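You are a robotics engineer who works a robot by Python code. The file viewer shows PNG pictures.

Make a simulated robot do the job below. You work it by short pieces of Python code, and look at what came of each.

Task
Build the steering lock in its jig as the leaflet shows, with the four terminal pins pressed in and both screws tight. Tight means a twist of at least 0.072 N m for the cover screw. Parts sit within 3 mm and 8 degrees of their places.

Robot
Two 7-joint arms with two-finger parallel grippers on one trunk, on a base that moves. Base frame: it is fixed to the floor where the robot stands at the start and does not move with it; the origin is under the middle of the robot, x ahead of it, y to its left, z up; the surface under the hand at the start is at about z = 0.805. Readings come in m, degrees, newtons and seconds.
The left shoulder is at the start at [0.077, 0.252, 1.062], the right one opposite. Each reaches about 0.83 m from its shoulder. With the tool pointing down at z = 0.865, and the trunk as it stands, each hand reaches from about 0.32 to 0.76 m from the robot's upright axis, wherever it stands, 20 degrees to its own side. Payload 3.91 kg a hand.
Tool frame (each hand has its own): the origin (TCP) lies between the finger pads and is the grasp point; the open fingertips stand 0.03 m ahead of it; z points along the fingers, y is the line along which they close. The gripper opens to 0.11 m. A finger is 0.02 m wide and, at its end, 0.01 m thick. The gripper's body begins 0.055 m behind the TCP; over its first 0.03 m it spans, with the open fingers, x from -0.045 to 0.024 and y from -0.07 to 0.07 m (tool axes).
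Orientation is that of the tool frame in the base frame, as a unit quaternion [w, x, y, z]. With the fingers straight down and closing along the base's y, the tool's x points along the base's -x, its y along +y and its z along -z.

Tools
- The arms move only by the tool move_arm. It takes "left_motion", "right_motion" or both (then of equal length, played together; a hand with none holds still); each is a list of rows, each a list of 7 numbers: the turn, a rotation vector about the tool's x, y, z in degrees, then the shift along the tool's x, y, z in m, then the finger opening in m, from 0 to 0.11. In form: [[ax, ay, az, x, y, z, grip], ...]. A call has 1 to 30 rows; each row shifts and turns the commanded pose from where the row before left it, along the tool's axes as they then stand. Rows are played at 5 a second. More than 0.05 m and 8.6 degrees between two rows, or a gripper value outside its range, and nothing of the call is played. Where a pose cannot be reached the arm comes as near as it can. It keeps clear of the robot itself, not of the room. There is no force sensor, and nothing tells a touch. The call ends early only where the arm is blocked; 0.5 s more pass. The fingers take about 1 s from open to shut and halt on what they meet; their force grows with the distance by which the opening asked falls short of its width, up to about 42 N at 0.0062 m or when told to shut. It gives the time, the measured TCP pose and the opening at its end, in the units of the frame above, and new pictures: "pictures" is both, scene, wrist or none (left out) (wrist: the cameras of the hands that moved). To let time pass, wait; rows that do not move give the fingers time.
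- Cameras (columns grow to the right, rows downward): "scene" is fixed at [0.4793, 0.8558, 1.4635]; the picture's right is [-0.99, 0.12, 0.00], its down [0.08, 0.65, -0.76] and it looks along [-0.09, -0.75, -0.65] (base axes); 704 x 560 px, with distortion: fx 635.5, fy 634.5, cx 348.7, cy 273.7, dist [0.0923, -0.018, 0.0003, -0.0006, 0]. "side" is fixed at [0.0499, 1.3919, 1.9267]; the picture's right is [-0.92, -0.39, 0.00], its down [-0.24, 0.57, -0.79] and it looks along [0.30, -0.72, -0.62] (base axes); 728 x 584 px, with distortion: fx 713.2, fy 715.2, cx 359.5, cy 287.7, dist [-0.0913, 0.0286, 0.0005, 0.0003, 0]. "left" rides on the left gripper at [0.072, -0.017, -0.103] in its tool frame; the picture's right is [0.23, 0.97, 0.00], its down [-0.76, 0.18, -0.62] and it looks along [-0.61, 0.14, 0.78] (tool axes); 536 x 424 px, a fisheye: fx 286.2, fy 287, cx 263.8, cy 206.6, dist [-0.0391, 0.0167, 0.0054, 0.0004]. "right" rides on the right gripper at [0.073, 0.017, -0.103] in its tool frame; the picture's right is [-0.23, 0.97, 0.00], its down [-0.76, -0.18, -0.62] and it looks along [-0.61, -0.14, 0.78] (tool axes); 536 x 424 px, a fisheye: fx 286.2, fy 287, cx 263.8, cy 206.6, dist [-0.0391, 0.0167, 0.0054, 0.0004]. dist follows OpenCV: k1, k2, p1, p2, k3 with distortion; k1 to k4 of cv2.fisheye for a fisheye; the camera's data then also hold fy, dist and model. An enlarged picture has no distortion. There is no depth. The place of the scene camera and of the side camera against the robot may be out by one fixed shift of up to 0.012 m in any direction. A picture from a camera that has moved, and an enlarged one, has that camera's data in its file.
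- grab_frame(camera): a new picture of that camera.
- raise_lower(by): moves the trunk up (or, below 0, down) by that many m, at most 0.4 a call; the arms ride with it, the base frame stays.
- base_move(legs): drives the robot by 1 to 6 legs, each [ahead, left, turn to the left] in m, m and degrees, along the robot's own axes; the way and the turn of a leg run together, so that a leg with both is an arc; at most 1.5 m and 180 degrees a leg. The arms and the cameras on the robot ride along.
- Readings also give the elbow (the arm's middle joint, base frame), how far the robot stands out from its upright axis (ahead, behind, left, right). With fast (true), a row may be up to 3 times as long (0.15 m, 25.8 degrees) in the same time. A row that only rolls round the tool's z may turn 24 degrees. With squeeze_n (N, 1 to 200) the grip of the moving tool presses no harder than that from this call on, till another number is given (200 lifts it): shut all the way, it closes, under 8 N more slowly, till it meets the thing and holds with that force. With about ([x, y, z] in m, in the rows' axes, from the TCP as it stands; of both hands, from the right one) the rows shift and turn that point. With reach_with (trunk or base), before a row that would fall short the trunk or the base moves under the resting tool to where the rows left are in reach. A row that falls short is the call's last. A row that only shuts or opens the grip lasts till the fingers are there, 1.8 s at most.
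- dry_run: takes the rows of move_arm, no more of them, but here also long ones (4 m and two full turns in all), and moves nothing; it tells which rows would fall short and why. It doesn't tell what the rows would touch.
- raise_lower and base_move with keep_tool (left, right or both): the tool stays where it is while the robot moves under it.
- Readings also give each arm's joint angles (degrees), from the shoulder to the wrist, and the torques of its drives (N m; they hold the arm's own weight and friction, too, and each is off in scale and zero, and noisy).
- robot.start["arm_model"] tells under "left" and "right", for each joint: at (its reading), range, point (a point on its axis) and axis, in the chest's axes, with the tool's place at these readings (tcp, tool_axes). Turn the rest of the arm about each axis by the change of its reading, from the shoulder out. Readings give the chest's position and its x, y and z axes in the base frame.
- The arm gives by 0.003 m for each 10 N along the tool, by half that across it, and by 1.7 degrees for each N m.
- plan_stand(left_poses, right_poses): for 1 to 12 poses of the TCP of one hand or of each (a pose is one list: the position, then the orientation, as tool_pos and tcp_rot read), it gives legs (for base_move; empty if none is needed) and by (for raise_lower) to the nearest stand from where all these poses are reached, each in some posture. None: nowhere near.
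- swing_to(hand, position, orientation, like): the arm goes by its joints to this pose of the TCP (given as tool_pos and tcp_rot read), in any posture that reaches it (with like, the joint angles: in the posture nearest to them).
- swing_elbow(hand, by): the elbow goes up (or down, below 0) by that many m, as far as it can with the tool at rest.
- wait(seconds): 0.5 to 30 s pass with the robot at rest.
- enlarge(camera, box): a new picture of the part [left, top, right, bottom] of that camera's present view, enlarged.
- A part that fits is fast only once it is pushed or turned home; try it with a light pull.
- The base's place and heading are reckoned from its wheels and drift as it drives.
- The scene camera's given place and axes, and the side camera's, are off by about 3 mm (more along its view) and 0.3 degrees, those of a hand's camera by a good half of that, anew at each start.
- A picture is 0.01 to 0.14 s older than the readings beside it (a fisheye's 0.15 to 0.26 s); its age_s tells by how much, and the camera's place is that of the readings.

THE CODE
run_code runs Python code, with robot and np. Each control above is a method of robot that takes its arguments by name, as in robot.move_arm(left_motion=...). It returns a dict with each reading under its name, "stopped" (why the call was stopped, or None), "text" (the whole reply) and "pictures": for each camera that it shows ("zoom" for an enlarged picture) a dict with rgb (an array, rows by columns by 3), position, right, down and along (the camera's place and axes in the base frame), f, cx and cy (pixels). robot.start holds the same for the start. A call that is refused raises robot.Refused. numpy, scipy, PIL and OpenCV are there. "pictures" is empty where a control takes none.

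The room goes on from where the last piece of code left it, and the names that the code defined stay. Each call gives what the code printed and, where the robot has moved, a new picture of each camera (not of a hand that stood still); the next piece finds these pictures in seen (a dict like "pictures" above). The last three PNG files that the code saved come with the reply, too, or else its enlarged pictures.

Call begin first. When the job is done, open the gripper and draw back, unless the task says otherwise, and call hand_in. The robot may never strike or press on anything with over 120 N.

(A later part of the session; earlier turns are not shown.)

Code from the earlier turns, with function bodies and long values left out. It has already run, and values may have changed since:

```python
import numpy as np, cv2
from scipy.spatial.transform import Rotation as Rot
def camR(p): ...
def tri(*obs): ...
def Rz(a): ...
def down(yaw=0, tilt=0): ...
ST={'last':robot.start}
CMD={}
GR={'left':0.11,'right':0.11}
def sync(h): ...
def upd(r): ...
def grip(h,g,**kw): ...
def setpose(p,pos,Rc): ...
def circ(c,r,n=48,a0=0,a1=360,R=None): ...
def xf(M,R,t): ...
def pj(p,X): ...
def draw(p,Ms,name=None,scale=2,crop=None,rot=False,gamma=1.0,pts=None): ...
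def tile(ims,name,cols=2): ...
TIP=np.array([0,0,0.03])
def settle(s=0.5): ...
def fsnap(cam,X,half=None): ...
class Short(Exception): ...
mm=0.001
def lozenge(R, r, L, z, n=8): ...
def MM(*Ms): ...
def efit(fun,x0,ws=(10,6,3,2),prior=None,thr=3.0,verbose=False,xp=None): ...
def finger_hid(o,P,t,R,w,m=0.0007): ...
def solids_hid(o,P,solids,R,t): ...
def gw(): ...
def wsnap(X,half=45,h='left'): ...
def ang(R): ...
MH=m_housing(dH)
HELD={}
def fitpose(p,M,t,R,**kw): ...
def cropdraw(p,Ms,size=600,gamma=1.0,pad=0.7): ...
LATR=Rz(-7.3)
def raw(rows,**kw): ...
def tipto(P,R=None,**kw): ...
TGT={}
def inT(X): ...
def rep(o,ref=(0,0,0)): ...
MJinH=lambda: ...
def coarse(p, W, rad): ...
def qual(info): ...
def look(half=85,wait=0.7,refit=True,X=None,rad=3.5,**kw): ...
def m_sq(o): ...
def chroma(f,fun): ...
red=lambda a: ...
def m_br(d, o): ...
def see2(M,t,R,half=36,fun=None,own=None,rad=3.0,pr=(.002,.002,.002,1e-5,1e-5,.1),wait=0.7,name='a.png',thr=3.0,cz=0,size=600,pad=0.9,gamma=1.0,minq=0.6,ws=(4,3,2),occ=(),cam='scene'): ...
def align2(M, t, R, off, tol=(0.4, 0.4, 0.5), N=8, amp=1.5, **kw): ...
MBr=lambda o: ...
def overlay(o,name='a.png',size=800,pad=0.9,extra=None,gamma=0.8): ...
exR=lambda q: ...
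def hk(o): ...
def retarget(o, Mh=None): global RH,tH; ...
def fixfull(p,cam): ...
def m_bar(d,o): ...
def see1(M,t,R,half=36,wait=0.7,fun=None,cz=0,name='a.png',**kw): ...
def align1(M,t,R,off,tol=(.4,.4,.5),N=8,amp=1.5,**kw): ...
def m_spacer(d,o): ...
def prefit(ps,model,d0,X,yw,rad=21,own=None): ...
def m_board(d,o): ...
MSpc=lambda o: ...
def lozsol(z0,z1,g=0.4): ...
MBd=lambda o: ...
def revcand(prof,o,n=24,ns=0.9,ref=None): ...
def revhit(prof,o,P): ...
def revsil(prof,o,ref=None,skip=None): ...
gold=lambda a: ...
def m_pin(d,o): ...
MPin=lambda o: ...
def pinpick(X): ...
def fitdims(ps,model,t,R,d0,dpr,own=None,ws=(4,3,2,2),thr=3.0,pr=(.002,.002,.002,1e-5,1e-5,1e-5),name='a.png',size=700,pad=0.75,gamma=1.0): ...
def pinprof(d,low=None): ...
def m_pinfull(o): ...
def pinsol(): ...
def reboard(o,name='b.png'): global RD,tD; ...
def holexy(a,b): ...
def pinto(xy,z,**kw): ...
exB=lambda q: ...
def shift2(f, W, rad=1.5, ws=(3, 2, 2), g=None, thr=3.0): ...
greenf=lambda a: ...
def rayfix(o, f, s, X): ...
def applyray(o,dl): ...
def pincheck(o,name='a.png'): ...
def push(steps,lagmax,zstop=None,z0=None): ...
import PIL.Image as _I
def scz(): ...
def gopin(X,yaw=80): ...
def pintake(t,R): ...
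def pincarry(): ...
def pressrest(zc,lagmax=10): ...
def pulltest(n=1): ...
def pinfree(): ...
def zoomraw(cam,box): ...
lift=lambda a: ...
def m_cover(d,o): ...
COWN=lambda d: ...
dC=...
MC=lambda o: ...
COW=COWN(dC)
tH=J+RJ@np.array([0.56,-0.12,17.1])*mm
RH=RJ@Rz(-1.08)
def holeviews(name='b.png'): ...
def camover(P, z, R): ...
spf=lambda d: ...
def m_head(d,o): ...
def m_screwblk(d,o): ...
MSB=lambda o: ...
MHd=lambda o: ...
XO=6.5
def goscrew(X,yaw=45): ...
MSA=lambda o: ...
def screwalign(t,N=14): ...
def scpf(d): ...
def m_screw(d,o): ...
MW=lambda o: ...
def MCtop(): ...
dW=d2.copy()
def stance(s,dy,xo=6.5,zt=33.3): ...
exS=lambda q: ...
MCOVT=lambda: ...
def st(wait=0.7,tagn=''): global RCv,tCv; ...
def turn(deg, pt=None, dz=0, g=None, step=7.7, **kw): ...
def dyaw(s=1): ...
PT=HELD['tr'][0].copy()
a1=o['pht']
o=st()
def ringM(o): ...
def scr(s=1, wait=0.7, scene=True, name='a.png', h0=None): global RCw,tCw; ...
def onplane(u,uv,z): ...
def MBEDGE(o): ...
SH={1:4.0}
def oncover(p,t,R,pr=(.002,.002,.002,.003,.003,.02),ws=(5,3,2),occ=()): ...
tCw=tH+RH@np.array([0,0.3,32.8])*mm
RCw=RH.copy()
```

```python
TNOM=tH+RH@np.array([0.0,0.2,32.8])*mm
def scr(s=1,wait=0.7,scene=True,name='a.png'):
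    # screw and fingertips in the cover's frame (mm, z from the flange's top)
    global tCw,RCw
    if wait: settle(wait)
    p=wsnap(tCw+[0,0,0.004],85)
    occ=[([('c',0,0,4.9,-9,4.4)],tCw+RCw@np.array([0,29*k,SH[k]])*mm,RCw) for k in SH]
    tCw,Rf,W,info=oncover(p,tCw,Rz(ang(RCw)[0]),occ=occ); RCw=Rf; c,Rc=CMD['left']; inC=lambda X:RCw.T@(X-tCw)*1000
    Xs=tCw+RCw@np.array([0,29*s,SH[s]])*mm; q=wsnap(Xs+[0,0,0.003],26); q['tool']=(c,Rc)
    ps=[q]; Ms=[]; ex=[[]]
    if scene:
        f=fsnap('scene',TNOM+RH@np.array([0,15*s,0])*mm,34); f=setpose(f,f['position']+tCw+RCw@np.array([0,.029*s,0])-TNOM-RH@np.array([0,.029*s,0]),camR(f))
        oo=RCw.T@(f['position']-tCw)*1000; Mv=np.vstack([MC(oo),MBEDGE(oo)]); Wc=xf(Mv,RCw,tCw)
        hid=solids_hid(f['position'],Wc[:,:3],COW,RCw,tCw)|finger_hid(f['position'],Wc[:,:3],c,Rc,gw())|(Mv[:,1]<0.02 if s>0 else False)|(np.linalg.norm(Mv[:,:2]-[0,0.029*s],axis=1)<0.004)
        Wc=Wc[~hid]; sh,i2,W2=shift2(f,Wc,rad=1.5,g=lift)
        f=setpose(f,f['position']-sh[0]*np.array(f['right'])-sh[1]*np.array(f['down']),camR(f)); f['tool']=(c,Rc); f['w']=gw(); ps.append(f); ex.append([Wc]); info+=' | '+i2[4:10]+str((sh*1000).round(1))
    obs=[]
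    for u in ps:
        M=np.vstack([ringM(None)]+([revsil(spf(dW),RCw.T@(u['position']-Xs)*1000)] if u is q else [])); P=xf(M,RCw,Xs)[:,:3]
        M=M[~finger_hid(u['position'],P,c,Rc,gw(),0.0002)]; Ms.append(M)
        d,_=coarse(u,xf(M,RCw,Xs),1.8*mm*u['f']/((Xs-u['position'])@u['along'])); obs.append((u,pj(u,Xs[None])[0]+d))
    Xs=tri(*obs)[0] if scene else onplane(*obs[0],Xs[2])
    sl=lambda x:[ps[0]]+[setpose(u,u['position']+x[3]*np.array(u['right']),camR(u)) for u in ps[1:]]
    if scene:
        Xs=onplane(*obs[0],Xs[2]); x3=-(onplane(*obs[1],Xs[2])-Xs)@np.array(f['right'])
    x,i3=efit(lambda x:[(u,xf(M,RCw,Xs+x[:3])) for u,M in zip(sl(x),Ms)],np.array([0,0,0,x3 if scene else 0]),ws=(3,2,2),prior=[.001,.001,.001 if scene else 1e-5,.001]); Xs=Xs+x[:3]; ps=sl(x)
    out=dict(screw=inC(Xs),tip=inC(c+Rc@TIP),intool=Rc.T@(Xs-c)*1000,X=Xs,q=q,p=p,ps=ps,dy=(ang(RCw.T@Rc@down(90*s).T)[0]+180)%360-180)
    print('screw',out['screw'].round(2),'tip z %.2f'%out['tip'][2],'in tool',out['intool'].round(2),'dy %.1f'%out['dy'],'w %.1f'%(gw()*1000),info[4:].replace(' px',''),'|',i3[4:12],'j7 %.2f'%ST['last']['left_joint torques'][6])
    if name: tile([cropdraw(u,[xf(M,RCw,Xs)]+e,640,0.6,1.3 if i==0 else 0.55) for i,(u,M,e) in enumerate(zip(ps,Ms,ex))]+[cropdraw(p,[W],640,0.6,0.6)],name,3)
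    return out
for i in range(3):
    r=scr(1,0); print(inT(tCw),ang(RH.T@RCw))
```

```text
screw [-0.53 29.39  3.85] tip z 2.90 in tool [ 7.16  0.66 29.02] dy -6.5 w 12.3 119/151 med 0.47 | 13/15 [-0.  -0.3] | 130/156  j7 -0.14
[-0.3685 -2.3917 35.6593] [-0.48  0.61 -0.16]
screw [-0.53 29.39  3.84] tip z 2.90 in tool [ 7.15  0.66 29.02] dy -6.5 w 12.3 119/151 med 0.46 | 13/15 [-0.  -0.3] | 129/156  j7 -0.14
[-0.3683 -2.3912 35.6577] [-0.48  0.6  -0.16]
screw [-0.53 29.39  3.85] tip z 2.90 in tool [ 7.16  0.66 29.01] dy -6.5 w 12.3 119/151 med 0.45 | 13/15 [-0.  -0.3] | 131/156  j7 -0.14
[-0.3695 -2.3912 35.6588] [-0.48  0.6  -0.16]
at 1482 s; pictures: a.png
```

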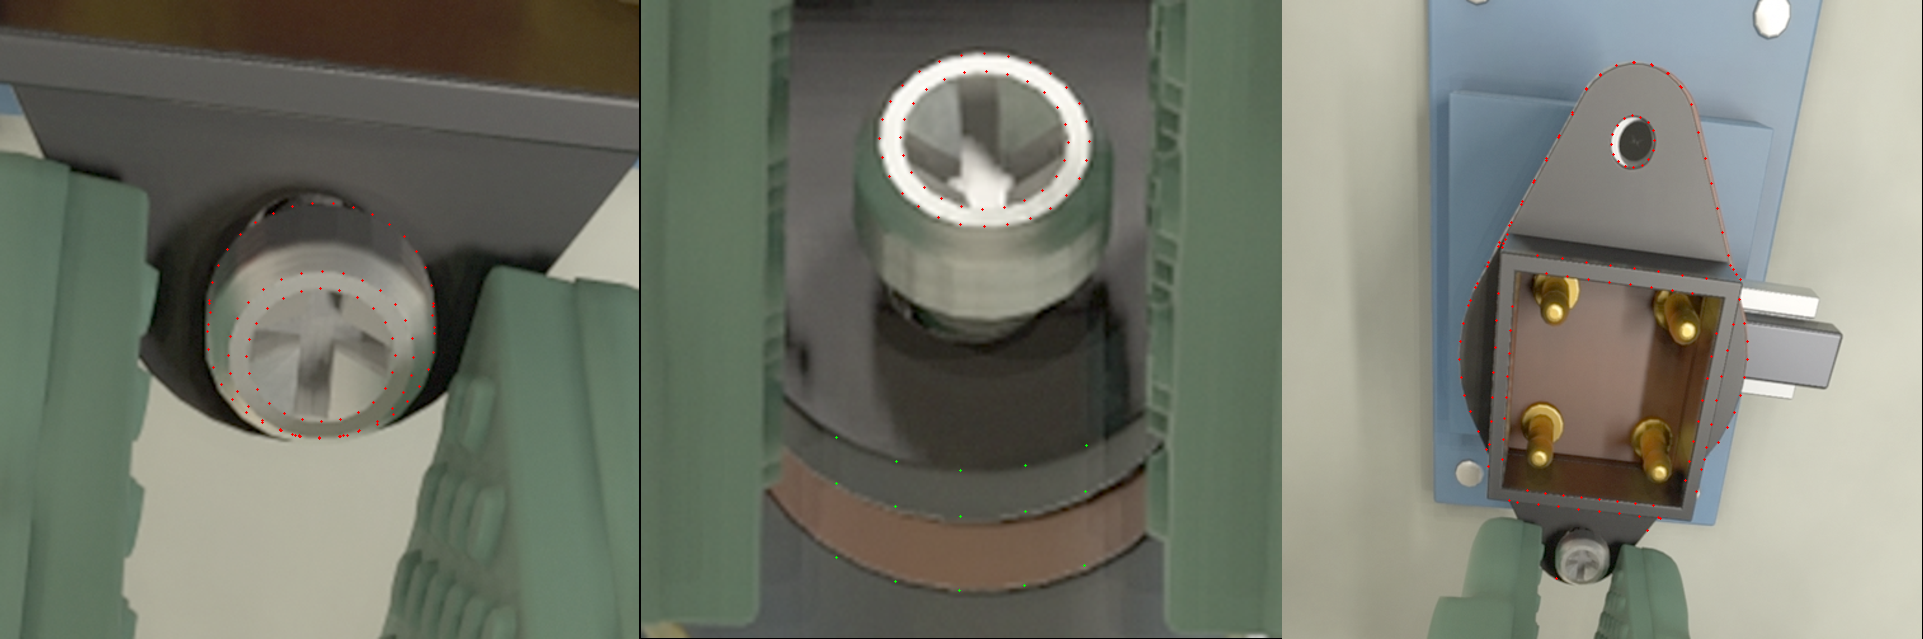

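```python
XO=7.0; AMP=24.0; TURNED={1:44.0,-1:0.0}
def approach(s,r=None,tolx=0.7,toly=0.55,zt=None,tolz=0.6,N=6,name=None):
    # centre the open fingers on the head; zt: wanted height of the fingertips over the flange
    for k in range(N):
        if r is None or k: r=scr(s,0.5,scene=False,name=name)
        c,Rc=CMD['left']; e=np.array([XO-r['intool'][0],-r['intool'][1],0]); ew=Rc@e; ew[2]=0 if zt is None else r['tip'][2]-zt
        if abs(e[0])<tolx and abs(e[1])<toly and abs(ew[2])<tolz: return r,True
        if k==N-1: return r,False
        el=LATR.T@ew; d=-np.where(abs(el)>[0.45,0.45,tolz],np.sign(el)*np.maximum(1,np.round(abs(el))),0)
        if not d.any(): d[np.argmax(abs(el[:2]))]=-0.6*np.sign(el[np.argmax(abs(el[:2]))])
        raw([tuple(d)])
def stroke(s,pt,zt,deg=None,sq=25,pitch=0.0):
    deg=2*AMP if deg is None else deg
    turn(dyaw(s)-AMP-DY0[s],pt); r,ok=approach(s,zt=zt)
    if not ok and (abs(r['intool'][1])>0.9 or abs(r['intool'][0]-XO)>1.0): raise Short('not centred')
    pt=r['intool']*mm; grip('left',0,squeeze_n=sq,quiet=True) if False else upd(robot.move_arm(left_motion=[[0,0,0,0,0,0,0]],squeeze_n=sq)); GR['left']=0; w=gw()
    if not 0.0068<w<0.0088: raise Short('odd opening %s'%w)
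    turn(deg,pt); j7=ST['last']['left_joint torques'][6]; TURNED[s]+=deg; SH[s]=max(0,SH[s]-pitch*deg/360)
    print('   stroke done: w %.1f -> %.1f j7 %.2f turned %.0f'%(w*1000,gw()*1000,j7,TURNED[s]))
    upd(robot.move_arm(left_motion=[[0,0,0,0,0,0,0.012]])); GR['left']=0.012
    return pt
SH[1]=3.85; DY0={1:dyaw(1)-r['dy']}; print(DY0)
pt=r['intool']*mm
for i in range(4):
    pt=stroke(1,pt,zt=3.0,pitch=0.8)
turn(dyaw(1)+7,pt); r=scr(1)
```

```text
{1: np.float64(-0.47999999999998977)}
screw [-0.47 29.31  3.85] tip z 3.78 in tool [ 7.31  0.29 29.9 ] dy 23.9 w 12.3 136/157 med 0.33 | 73/100 m j7 -0.17
screw [-0.44 29.26  3.85] tip z 2.66 in tool [ 7.23  0.29 28.81] dy 23.9 w 12.3 133/155 med 0.34 | 68/100 m j7 -0.14
   stroke done: w 8.1 -> 7.9 j7 -0.12 turned 92
screw [-0.3  29.29  3.74] tip z 3.08 in tool [ 6.54 -0.41 29.32] dy 23.9 w 11.8 131/155 med 0.36 | 77/98 me j7 -0.18
   stroke done: w 8.0 -> 7.9 j7 -0.17 turned 140
screw [-0.44 29.1   3.64] tip z 2.92 in tool [ 6.86 -0.08 29.25] dy 23.6 w 11.9 129/154 med 0.35 | 78/104 m j7 -0.15
   stroke done: w 8.1 -> 8.1 j7 -0.22 turned 188
screw [-0.41 29.06  3.53] tip z 3.64 in tool [ 7.3  -0.11 30.07] dy 24.6 w 12.0 127/154 med 0.36 | 77/100 m j7 -0.20
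screw [-0.42 29.05  3.53] tip z 1.57 in tool [ 6.29 -0.56 28.01] dy 24.6 w 12.0 130/157 med 0.36 | 79/95 me j7 -0.14
screw [-0.43 29.08  3.53] tip z 2.65 in tool [ 7.23 -0.08 29.08] dy 24.6 w 12.0 129/155 med 0.39 | 80/104 m j7 -0.15
   stroke done: w 7.8 -> 7.8 j7 -0.18 turned 236
screw [-0.42 29.13  3.42] tip z 3.12 in tool [ 8.25  0.21 29.67] dy -6.2 w 11.9 116/151 med 0.46 | 10/15 [-0.2  0.1] | 125/152  j7 -0.18
at 1506 s; pictures: scene, side, a.png
```

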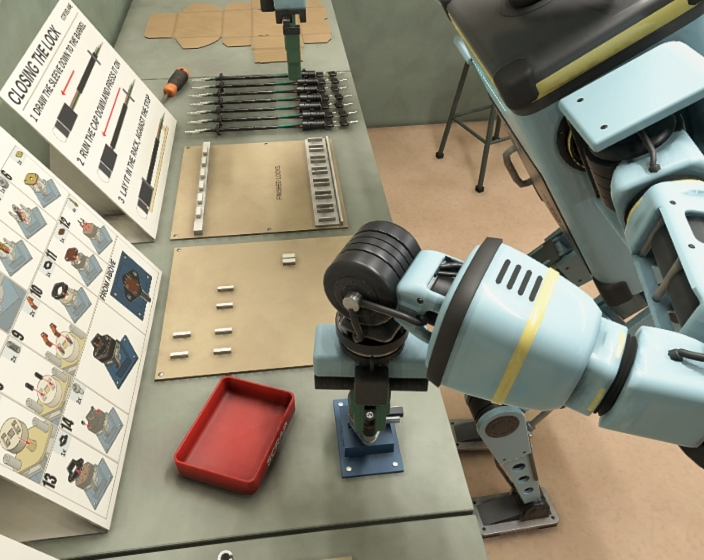

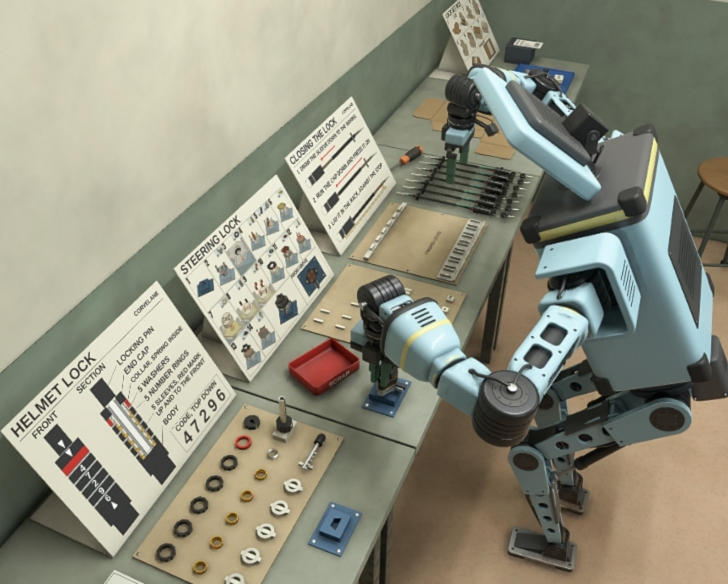

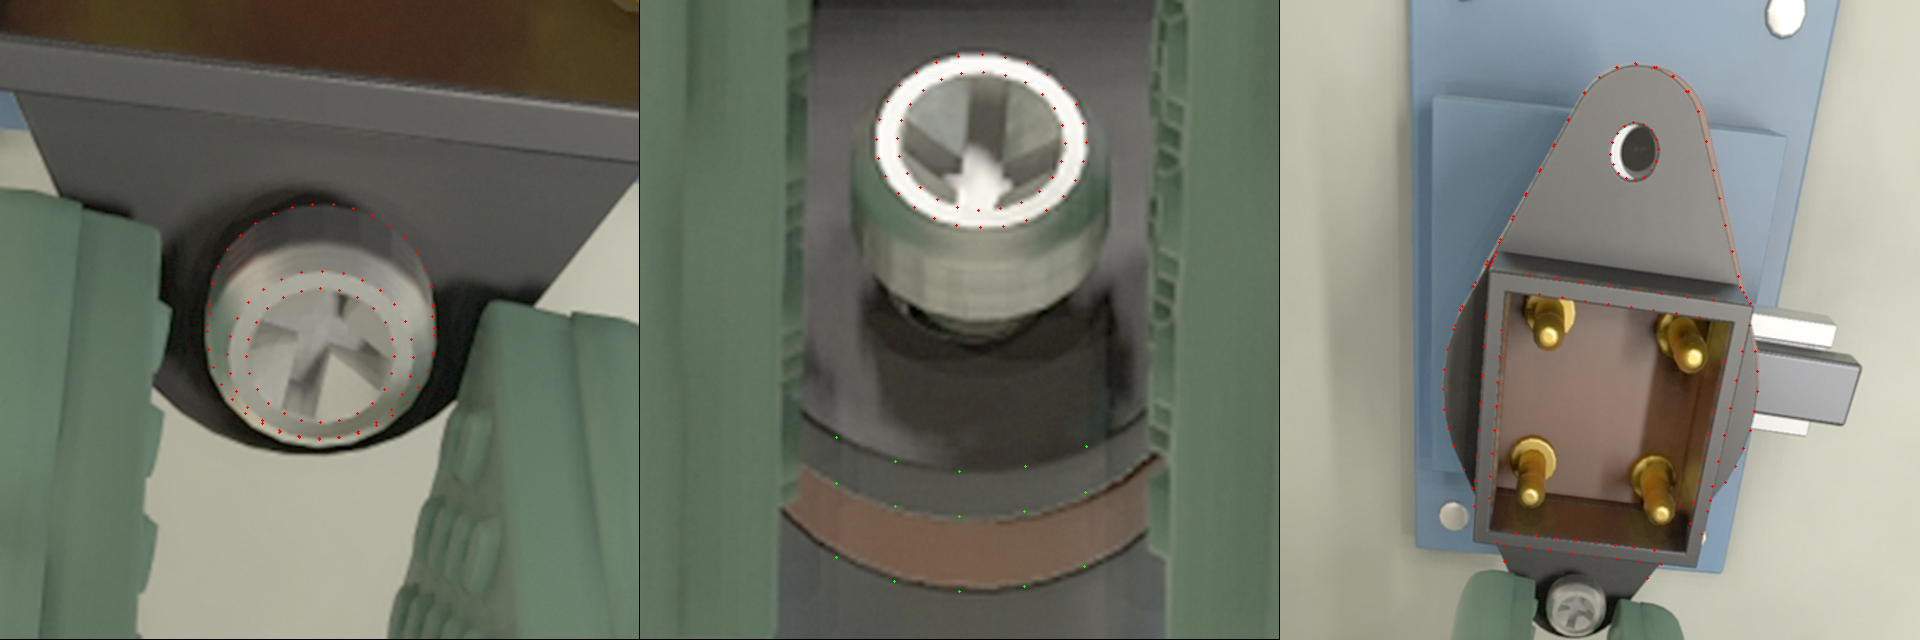

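```python
print([k for k in ST['last'] if k not in('text','pictures')])
def post(): print('   posture',ST['last']['left_joint angles'],{k:v for k,v in ST['last'].items() if 'chest' in k})
post(); SH[1]=r['screw'][2]; pt=r['intool']*mm
for i in range(8):
    pt=stroke(1,pt,zt=SH[1]-0.5,pitch=0.8)
    if i%3==0: post()
turn(dyaw(1)+7,pt); r=scr(1); post()
```

```text
['stopped', 't', 'left_tool_pos', 'left_tcp_rot', 'left_grip_width', 'left_joint angles', 'left_joint torques', 'left_elbow', 'right_tool_pos', 'right_tcp_rot', 'right_grip_width', 'right_joint angles', 'right_joint torques', 'right_elbow', 'trunk travel left (down, up)', 'robot x, y, heading', 'stands out', 'chest position', 'chest axes']
   posture [92.1, 83.2, -53.8, 117.6, 90.3, -97.4, 114.9] {'chest position': [0.0592, 0.0002, 1.0806], 'chest axes': [[0.8502, 0.0, -0.5265], [0.0, 1.0, 0.0], [0.5265, 0.0, 0.8502]]}
screw [-0.37 29.04  3.42] tip z 3.44 in tool [ 8.03 -0.02 30.  ] dy 24.5 w 11.9 134/156 med 0.31 | 74/100 m j7 -0.15
screw [-0.37 29.04  3.42] tip z 3.39 in tool [ 6.65  0.36 29.96] dy 24.5 w 11.9 129/155 med 0.32 | 73/104 m j7 -0.17
   stroke done: w 7.9 -> 7.9 j7 -0.18 turned 284
   posture [89.6, 82.2, -50.7, 117.6, 89.6, -98.6, 98.0] {'chest position': [0.0592, 0.0002, 1.0806], 'chest axes': [[0.8502, -0.0001, -0.5265], [0.0001, 1.0, 0.0], [0.5265, -0.0001, 0.8502]]}
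screw [-0.17 29.11  3.32] tip z 2.11 in tool [ 7.04  0.88 28.78] dy 24.6 w 11.9 133/155 med 0.34 | 70/104 m j7 -0.19
screw [-0.2  29.09  3.32] tip z 3.59 in tool [ 7.17 -0.83 30.25] dy 24.5 w 11.9 128/157 med 0.34 | 73/91 me j7 -0.14
screw [-0.21 29.15  3.32] tip z 2.64 in tool [ 6.68  0.02 29.3 ] dy 24.5 w 11.9 130/155 med 0.35 | 79/104 m j7 -0.12
   stroke done: w 8.0 -> 7.9 j7 -0.18 turned 332
screw [-0.27 29.24  3.21] tip z 2.90 in tool [ 6.74  0.05 29.63] dy 24.2 w 12.0 135/155 med 0.33 | 80/104 m j7 -0.19
   stroke done: w 7.9 -> 7.9 j7 -0.12 turned 380
screw [-0.26 29.27  3.1 ] tip z 2.89 in tool [ 7.35 -0.03 29.76] dy 24.3 w 11.7 138/155 med 0.36 | 75/100 m j7 -0.17
   stroke done: w 8.1 -> 8.1 j7 -0.18 turned 428
   posture [82.7, 81.2, -44.9, 117.2, 88.1, -98.9, 97.7] {'chest position': [0.0588, -0.0005, 1.0865], 'chest axes': [[0.854, 0.0, -0.5202], [0.0001, 1.0, 0.0], [0.5202, 0.0, 0.854]]}
screw [-0.32 29.21  3.  ] tip z 3.26 in tool [ 7.21 -0.26 30.24] dy 24.3 w 11.9 134/156 med 0.34 | 76/100 m j7 -0.18
screw [-0.35 29.22  3.  ] tip z 2.22 in tool [ 7.14 -0.25 29.2 ] dy 24.3 w 11.9 133/155 med 0.34 | 83/104 m j7 -0.13
   stroke done: w 8.0 -> 8.0 j7 -0.15 turned 476
screw [-0.52 29.16  2.89] tip z 2.32 in tool [ 7.09 -0.02 29.39] dy 24.4 w 12.0 139/155 med 0.32 | 81/104 m j7 -0.16
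   stroke done: w 8.1 -> 8.1 j7 -0.20 turned 524
screw [-0.52 29.14  2.78] tip z 2.00 in tool [ 6.93 -0.68 29.2 ] dy 24.7 w 11.8 136/155 med 0.34 | 80/95 me j7 -0.19
screw [-0.51 29.18  2.78] tip z 2.06 in tool [ 6.36  0.21 29.26] dy 24.6 w 11.8 134/155 med 0.35 | 76/104 m j7 -0.14
   stroke done: w 7.7 -> 7.7 j7 -0.15 turned 572
   posture [83.5, 81.3, -46.7, 117.1, 88.0, -97.9, 97.6] {'chest position': [0.058, 0.0002, 1.0906], 'chest axes': [[0.8561, -0.0001, -0.5169], [0.0001, 1.0, -0.0001], [0.5169, 0.0, 0.8561]]}
screw [-0.38 29.24  2.68] tip z 1.49 in tool [ 6.16  1.03 28.79] dy 24.8 w 11.6 137/155 med 0.37 | 79/104 m j7 -0.17
screw [-0.42 29.26  2.68] tip z 2.54 in tool [ 7.14 -0.39 29.81] dy 24.8 w 11.6 137/154 med 0.35 | 80/97 me j7 -0.18
   stroke done: w 7.9 -> 7.9 j7 -0.11 turned 620
screw [-0.54 29.28  2.62] tip z 2.47 in tool [ 6.89  0.77 29.81] dy -6.2 w 12.0 133/154 med 0.42 | 12/15 [-0.5  0. ] | 135/156  j7 -0.13
   posture [80.1, 81.4, -42.9, 117.4, 88.0, -98.5, 115.1] {'chest position': [0.0568, -0.0003, 1.0911], 'chest axes': [[0.856, 0.0, -0.517], [0.0, 1.0, 0.0], [0.517, 0.0, 0.856]]}
at 1556 s; pictures: scene, side, a.png
```

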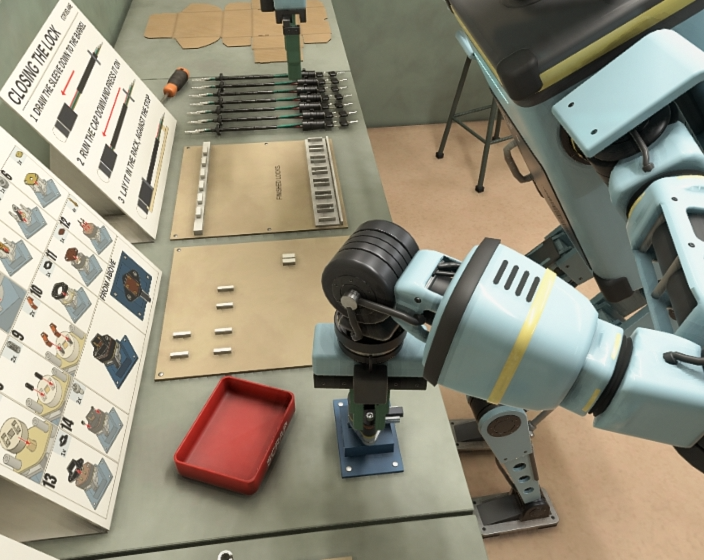

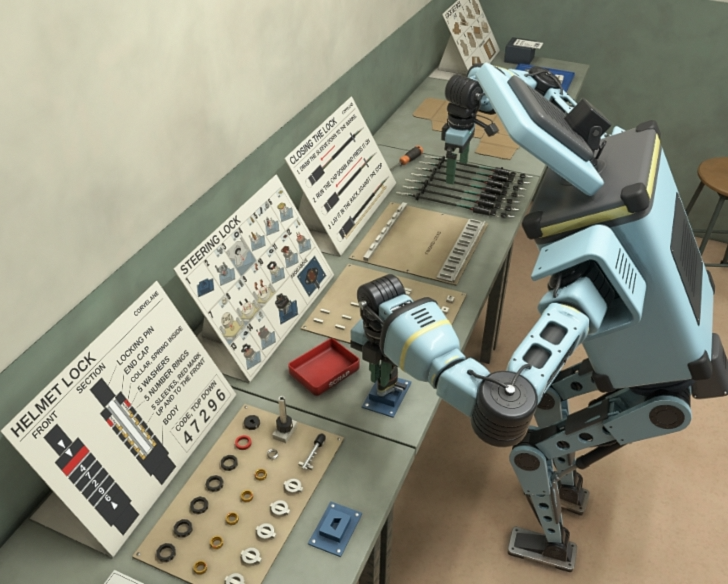

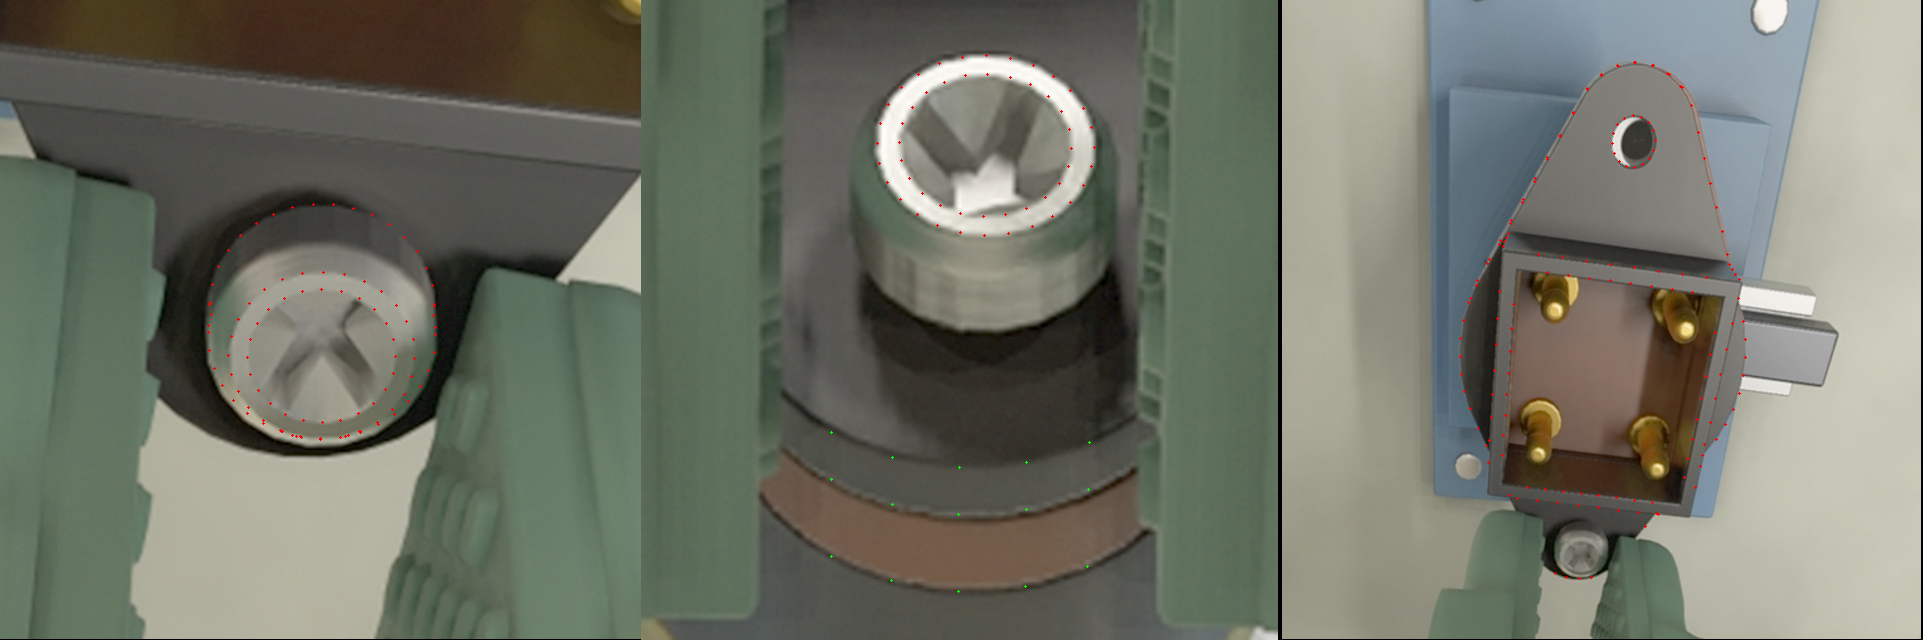

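```python
SH[1]=r['screw'][2]; pt=r['intool']*mm
import io,contextlib
def strokes(s,pt,n,zmin=1.9,**kw):
    for i in range(n):
        buf=io.StringIO()
        try:
            with contextlib.redirect_stdout(buf): pt=stroke(s,pt,zt=max(zmin,SH[s]-0.4),pitch=0.8,**kw)
        except Exception:
            print(buf.getvalue()); raise
        ln=buf.getvalue().strip().split('\n'); print(len(ln)-1,ln[-2][:78],ln[-1])
    return pt
pt=strokes(1,pt,14)
turn(dyaw(1)+7,pt); r=scr(1); post()
```

```text
1 screw [-0.5  29.19  2.62] tip z 2.25 in tool [ 7.22  0.25 29.6 ] dy 24.5 w 12.    stroke done: w 8.2 -> 8.2 j7 -0.17 turned 668
3 screw [-0.51 29.28  2.51] tip z 2.60 in tool [ 7.39 -0.29 30.05] dy 24.4 w 12.    stroke done: w 8.0 -> 7.6 j7 -0.17 turned 716
1 screw [-0.66 29.21  2.4 ] tip z 2.58 in tool [ 7.46 -0.36 30.13] dy 23.7 w 11.    stroke done: w 7.8 -> 7.8 j7 -0.17 turned 764
2 screw [-0.72 29.09  2.3 ] tip z 1.47 in tool [ 7.2  -0.16 29.15] dy 24.0 w 11.    stroke done: w 8.0 -> 8.0 j7 -0.17 turned 812
3 screw [-0.87 28.99  2.19] tip z 2.09 in tool [ 6.79 -0.07 29.86] dy 24.8 w 12.    stroke done: w 7.9 -> 7.9 j7 -0.17 turned 860
2 screw [-0.89 28.96  2.08] tip z 1.68 in tool [ 6.79  0.3  29.55] dy 24.9 w 11.    stroke done: w 8.0 -> 8.0 j7 -0.15 turned 908
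1 screw [-0.43 28.92  1.98] tip z 1.51 in tool [ 7.35  0.2  29.47] dy 24.4 w 11.    stroke done: w 8.1 -> 8.1 j7 -0.16 turned 956
1 screw [-0.59 28.79  1.87] tip z 1.54 in tool [ 6.99  0.02 29.63] dy 24.3 w 12.    stroke done: w 8.1 -> 8.1 j7 -0.19 turned 1004
1 screw [-0.57 28.79  1.76] tip z 1.43 in tool [ 6.39  0.27 29.64] dy 24.4 w 11.    stroke done: w 8.2 -> 8.2 j7 -0.18 turned 1052
1 screw [-0.55 28.65  1.65] tip z 1.74 in tool [ 6.92  0.42 30.04] dy 24.2 w 12.    stroke done: w 7.9 -> 7.9 j7 -0.16 turned 1100
3 screw [-0.61 28.56  1.55] tip z 1.75 in tool [ 6.87  0.22 30.18] dy 24.2 w 11.    stroke done: w 8.4 -> 8.4 j7 -0.15 turned 1148
2 screw [-0.66 28.71  1.44] tip z 1.67 in tool [ 7.19 -0.08 30.2 ] dy 24.3 w 11.    stroke done: w 8.0 -> 8.0 j7 -0.16 turned 1196
3 screw [-0.68 28.74  1.33] tip z 1.53 in tool [ 7.31  0.43 30.16] dy 24.1 w 11.    stroke done: w 7.9 -> 7.9 j7 -0.16 turned 1244
2 screw [-0.62 28.78  1.23] tip z 1.51 in tool [ 7.15 -0.33 30.24] dy 24.0 w 12.    stroke done: w 7.9 -> 7.9 j7 -0.17 turned 1292
screw [-0.83 28.85  1.09] tip z 1.93 in tool [ 7.55  0.61 30.77] dy -6.4 w 12.2 119/153 med 0.41 | 10/15 [-0.6  0.4] | 130/156  j7 -0.17
   posture [72.7, 80.2, -37.7, 117.2, 85.7, -98.1, 114.8] {'chest position': [0.0554, -0.001, 1.1021], 'chest axes': [[0.8634, 0.0, -0.5046], [0.0, 1.0, 0.0], [0.5046, 0.0, 0.8634]]}
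at 1644 s; pictures: scene, side, a.png
```

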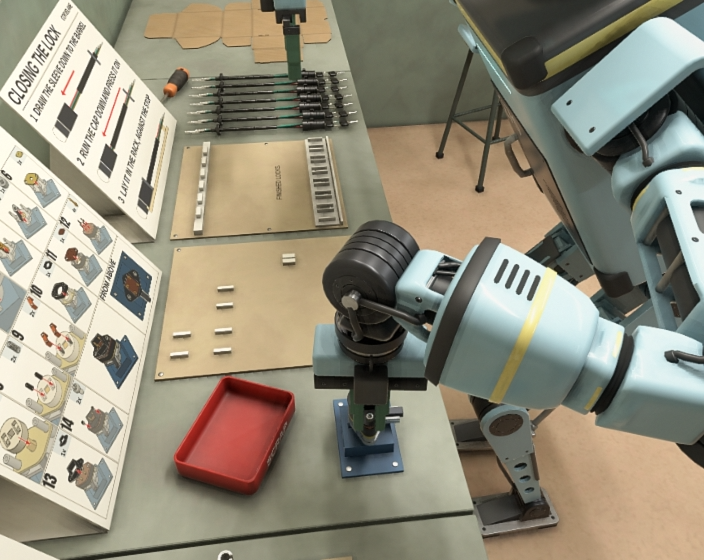

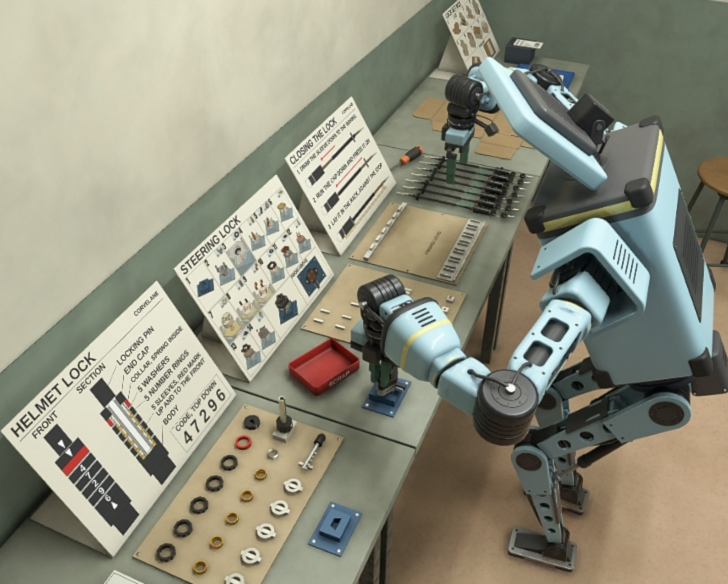

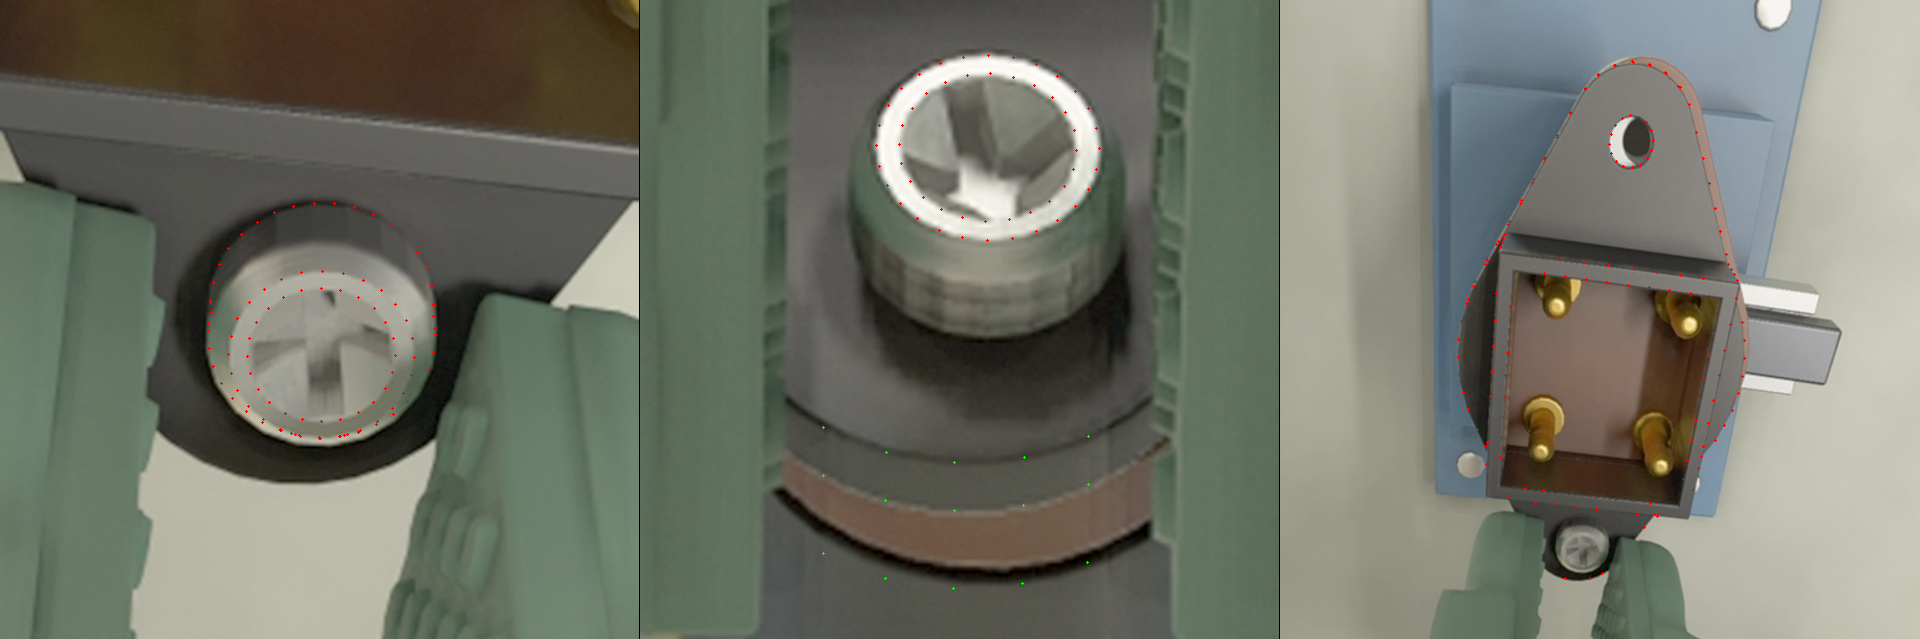

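```python
SH[1]=r['screw'][2]
raw([(0,0,2)]*3+[(0,0,4)]*4); grip('left',0.054)
def cov(wait=0.7):
    global tCw,RCw
    if wait: settle(wait)
    p=wsnap(tCw+[0,0,0.004],85); occ=[([('c',0,0,4.9,-9,4.4)],tCw+RCw@np.array([0,29*k,SH[k]])*mm,RCw) for k in SH]
    tCw,RCw,W,info=oncover(p,tCw,Rz(ang(RCw)[0]),occ=occ); c,Rc=CMD['left']; tp=RCw.T@(c+Rc@TIP-tCw)*1000
    print('tip in cover',tp.round(2),'yaw',ang(RCw)[0],info); return p,W,tp
RY=down(90+ang(RCw)[0]); tipto(tCw+RCw@np.array([-0.9,0,22])*mm,RY,step=0.01,quiet=True)
p,W,tp=cov(); tipto(tCw+RCw@np.array([-0.9,0,6])*mm,step=0.005,quiet=True); p,W,tp=cov(); print(gw())
cropdraw(p,[W],900,0.6,0.7).save('a.png')
```

```text
left t 1646.3 pos [0.4101 0.4369 0.9251] yaw/tilt/roll [81.72  0.16  0.01] grip 0.0535 meas-cmd mm [ 1.2  3.1 -2.8] rot [ 0.16 -0.01  0.2 ]
tip in cover [-1.25 -0.17 23.  ] yaw -2.29 inl 129/159 med 0.54 px
tip in cover [-0.27  0.21  5.24] yaw -2.15 inl 135/157 med 0.49 px
0.0535
at 1650 s; pictures: scene, left, side, a.png
```

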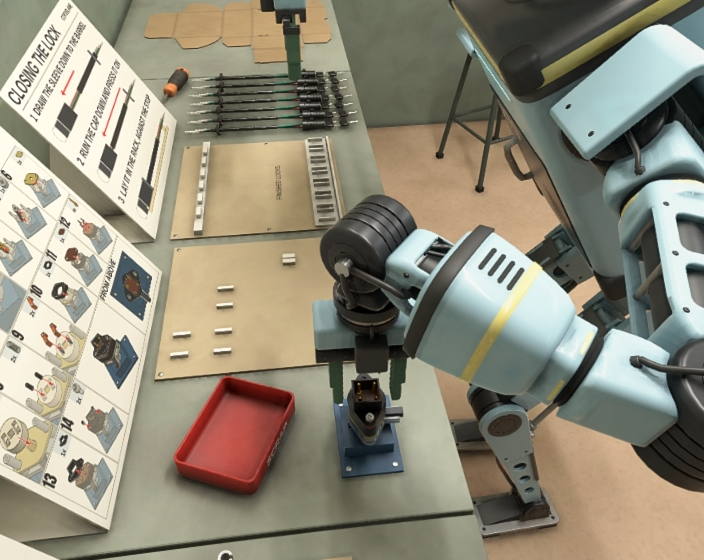

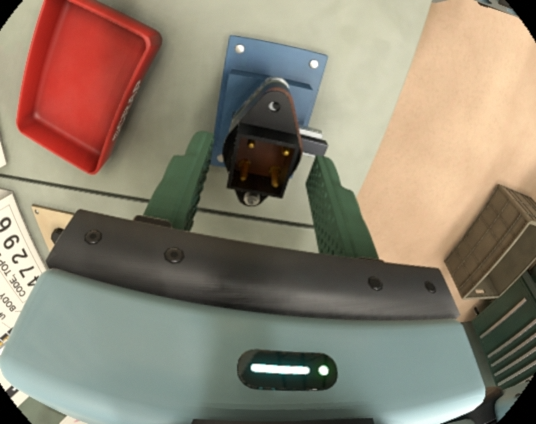

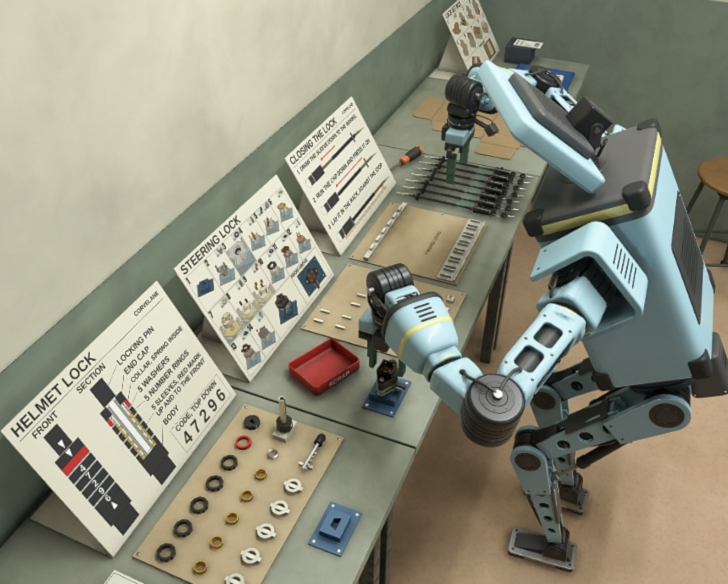

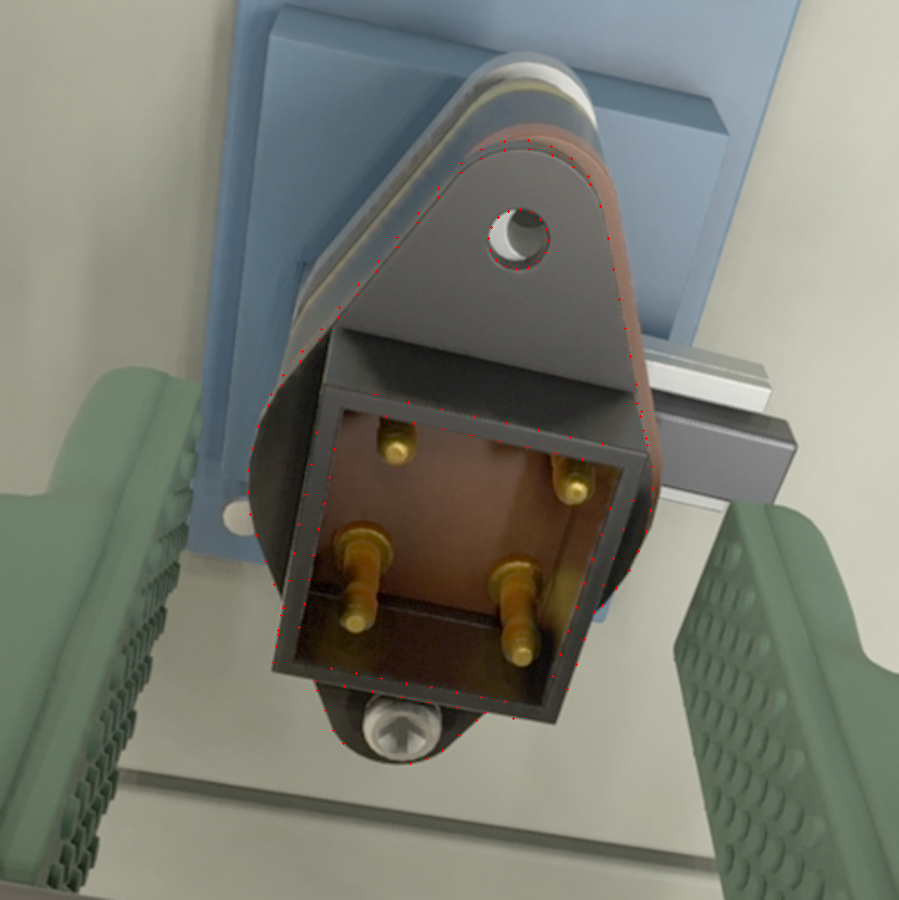

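```python
raw([(0,0,-3)]*5); p,W,tp=cov()
for k in range(4):
    if abs(tp[0]+1.0)<0.5: break
    raw([(-np.sign(tp[0]+1.0)*max(0.6,abs(tp[0]+1.0)),0,0)]); p,W,tp=cov()
grip('left',0,squeeze_n=10); settle(0.5); print(gw()); p,W,tp=cov()
grip('left',0.054); raw([(0,0,3)]*3+[(0,0,4)]*6); p2,W2,tp=cov()
tile([cropdraw(p,[W],900,0.6,0.7),cropdraw(p2,[W2],900,0.6,0.7)],'a.png')
```

```text
tip in cover [ -0.9    0.54 -10.08] yaw -2.14 inl 113/155 med 0.54 px
left t 1653.2 pos [0.408  0.4005 0.891 ] yaw/tilt/roll [87.89  0.16  0.  ] grip 0.0437 meas-cmd mm [ 1.3  2.7 -3.4] rot [ 0.16 -0.    0.01]
0.0437
tip in cover [ -0.16   0.53 -10.05] yaw -2.05 inl 110/147 med 0.56 px
left t 1655.1 pos [0.4081 0.4006 0.8911] yaw/tilt/roll [87.89 -0.    0.16] grip 0.0536 meas-cmd mm [ 1.4  2.8 -3.3] rot [0.   0.16 0.01]
tip in cover [-0.62  0.7  23.59] yaw -2.34 inl 125/159 med 0.49 px
at 1658 s; pictures: scene, left, side, a.png
```

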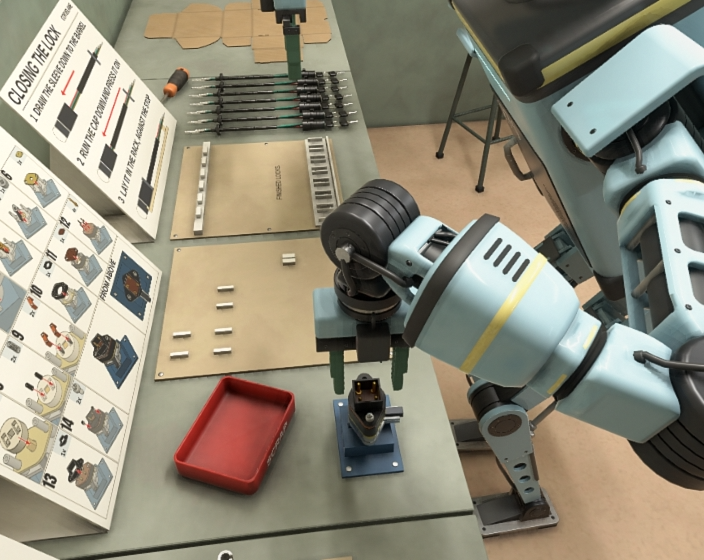

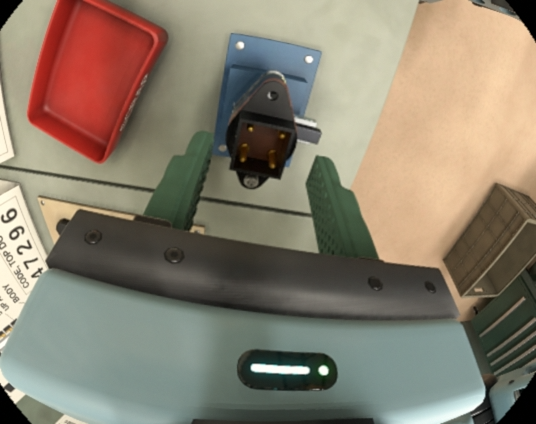

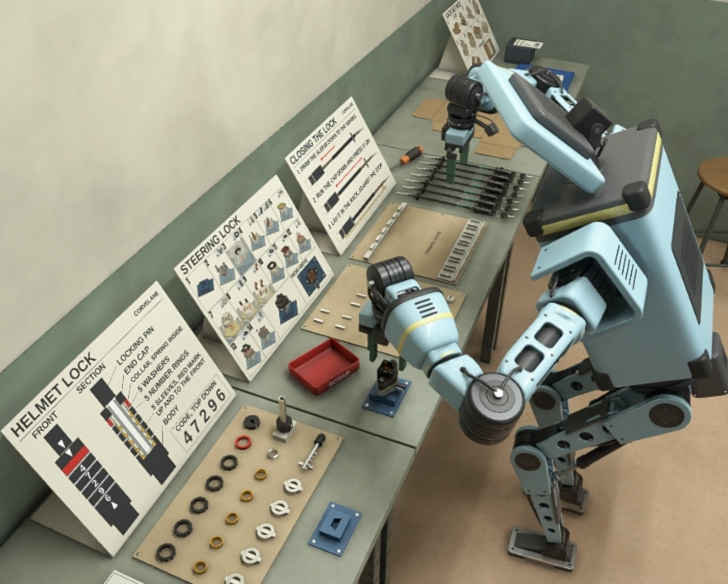

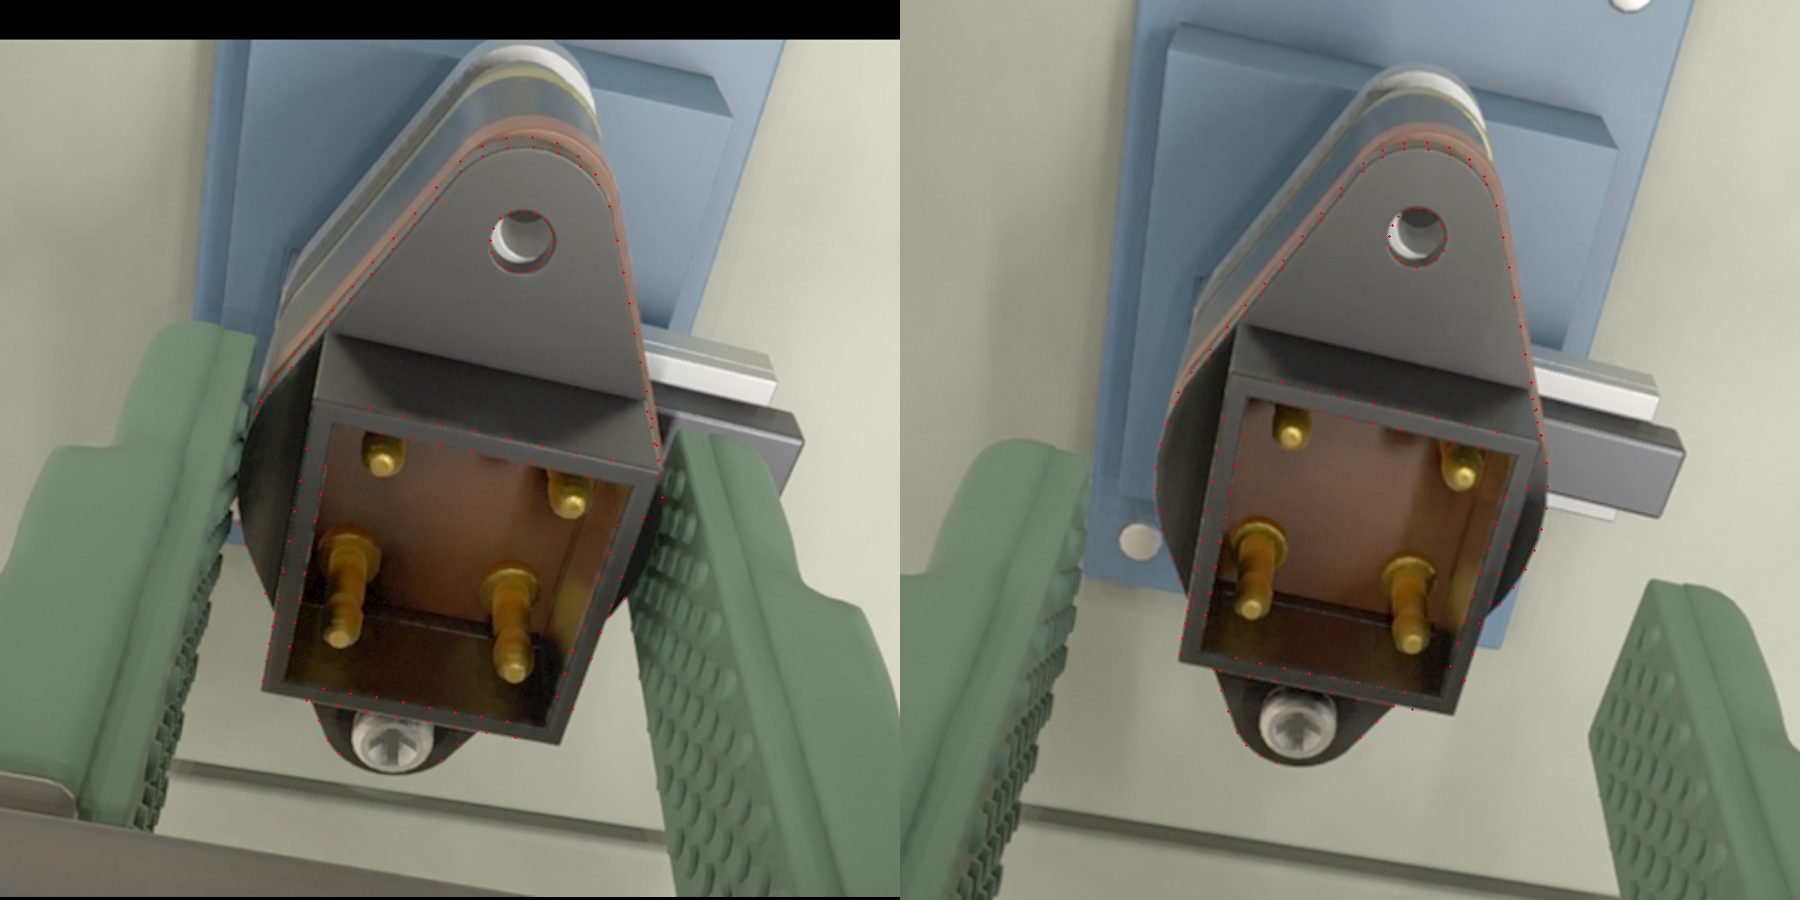

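```python
raw([(0,0,4)]*3); sync('left'); TGT['M']=MJinH()
o=look(half=100); rep(o)
camover([0,-29],66,down(40)); o=look(half=100,wait=0); rep(o)
tCw=tH+RH@np.array([0,0.3,32.8])*mm; RCw=RH.copy(); p,W,tp=cov(0)
def postfit(s,name='a.png'):
    X=tCw+RCw@np.array([0,29*s,0])*mm; q=wsnap(X,16); oc=RCw.T@(q['position']-X)*1000
    sh,i1,W1=shift2(q,xf(MM(circ([0,0,0],dC[2],28)),RCw,X),rad=0.8,g=lift); Xc=onplane(q,pj(q,W1[:,:3].mean(0)[None])[0],X[2])
    Mp=MM(circ([0,0,-2.8],2.55,40,)); Wp=xf(Mp,RCw,Xc); v=Wp[:,:3]+(q['position']-Wp[:,:3])*(0.0028/(q['position'][2]-Wp[:,2]))[:,None]
    keep=np.linalg.norm((v-Xc)[:,:2],axis=1)<0.0034
    sh,i2,W2=shift2(q,Wp,rad=0.9); Xp=onplane(q,pj(q,W2[:,:3].mean(0)[None])[0],X[2]-0.0028)
    print('camera',oc.round(1),'post from cover hole',(RCw.T@(Xp-Xc)*1000)[:2].round(2),i1,i2)
    cropdraw(q,[W1,W2],800,0.6,1.0).save(name); return (RCw.T@(Xp-Xc)*1000)[:2]
PO=postfit(-1); print(inT(tCw),ang(RH.T@RCw))
```

```text
tip [ 0.15  1.79 68.18] ('', 'inl 65/71 med 0.22 px')
tip [42.86 30.96 66.  ] ('', 'inl 77/81 med 0.25 px')
tip in cover [42.6  30.44 33.09] yaw -2.23 inl 136/164 med 0.38 px
camera [ -2.3  -2.5 167.6] post from cover hole [-0.41 -0.11] inl 19/28 med 0.60 px inl 22/40 med 0.95 px
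[-0.4641  1.0083 33.4206] [-0.75  0.58 -0.13]
at 1662 s; pictures: scene, left, side, a.png
```

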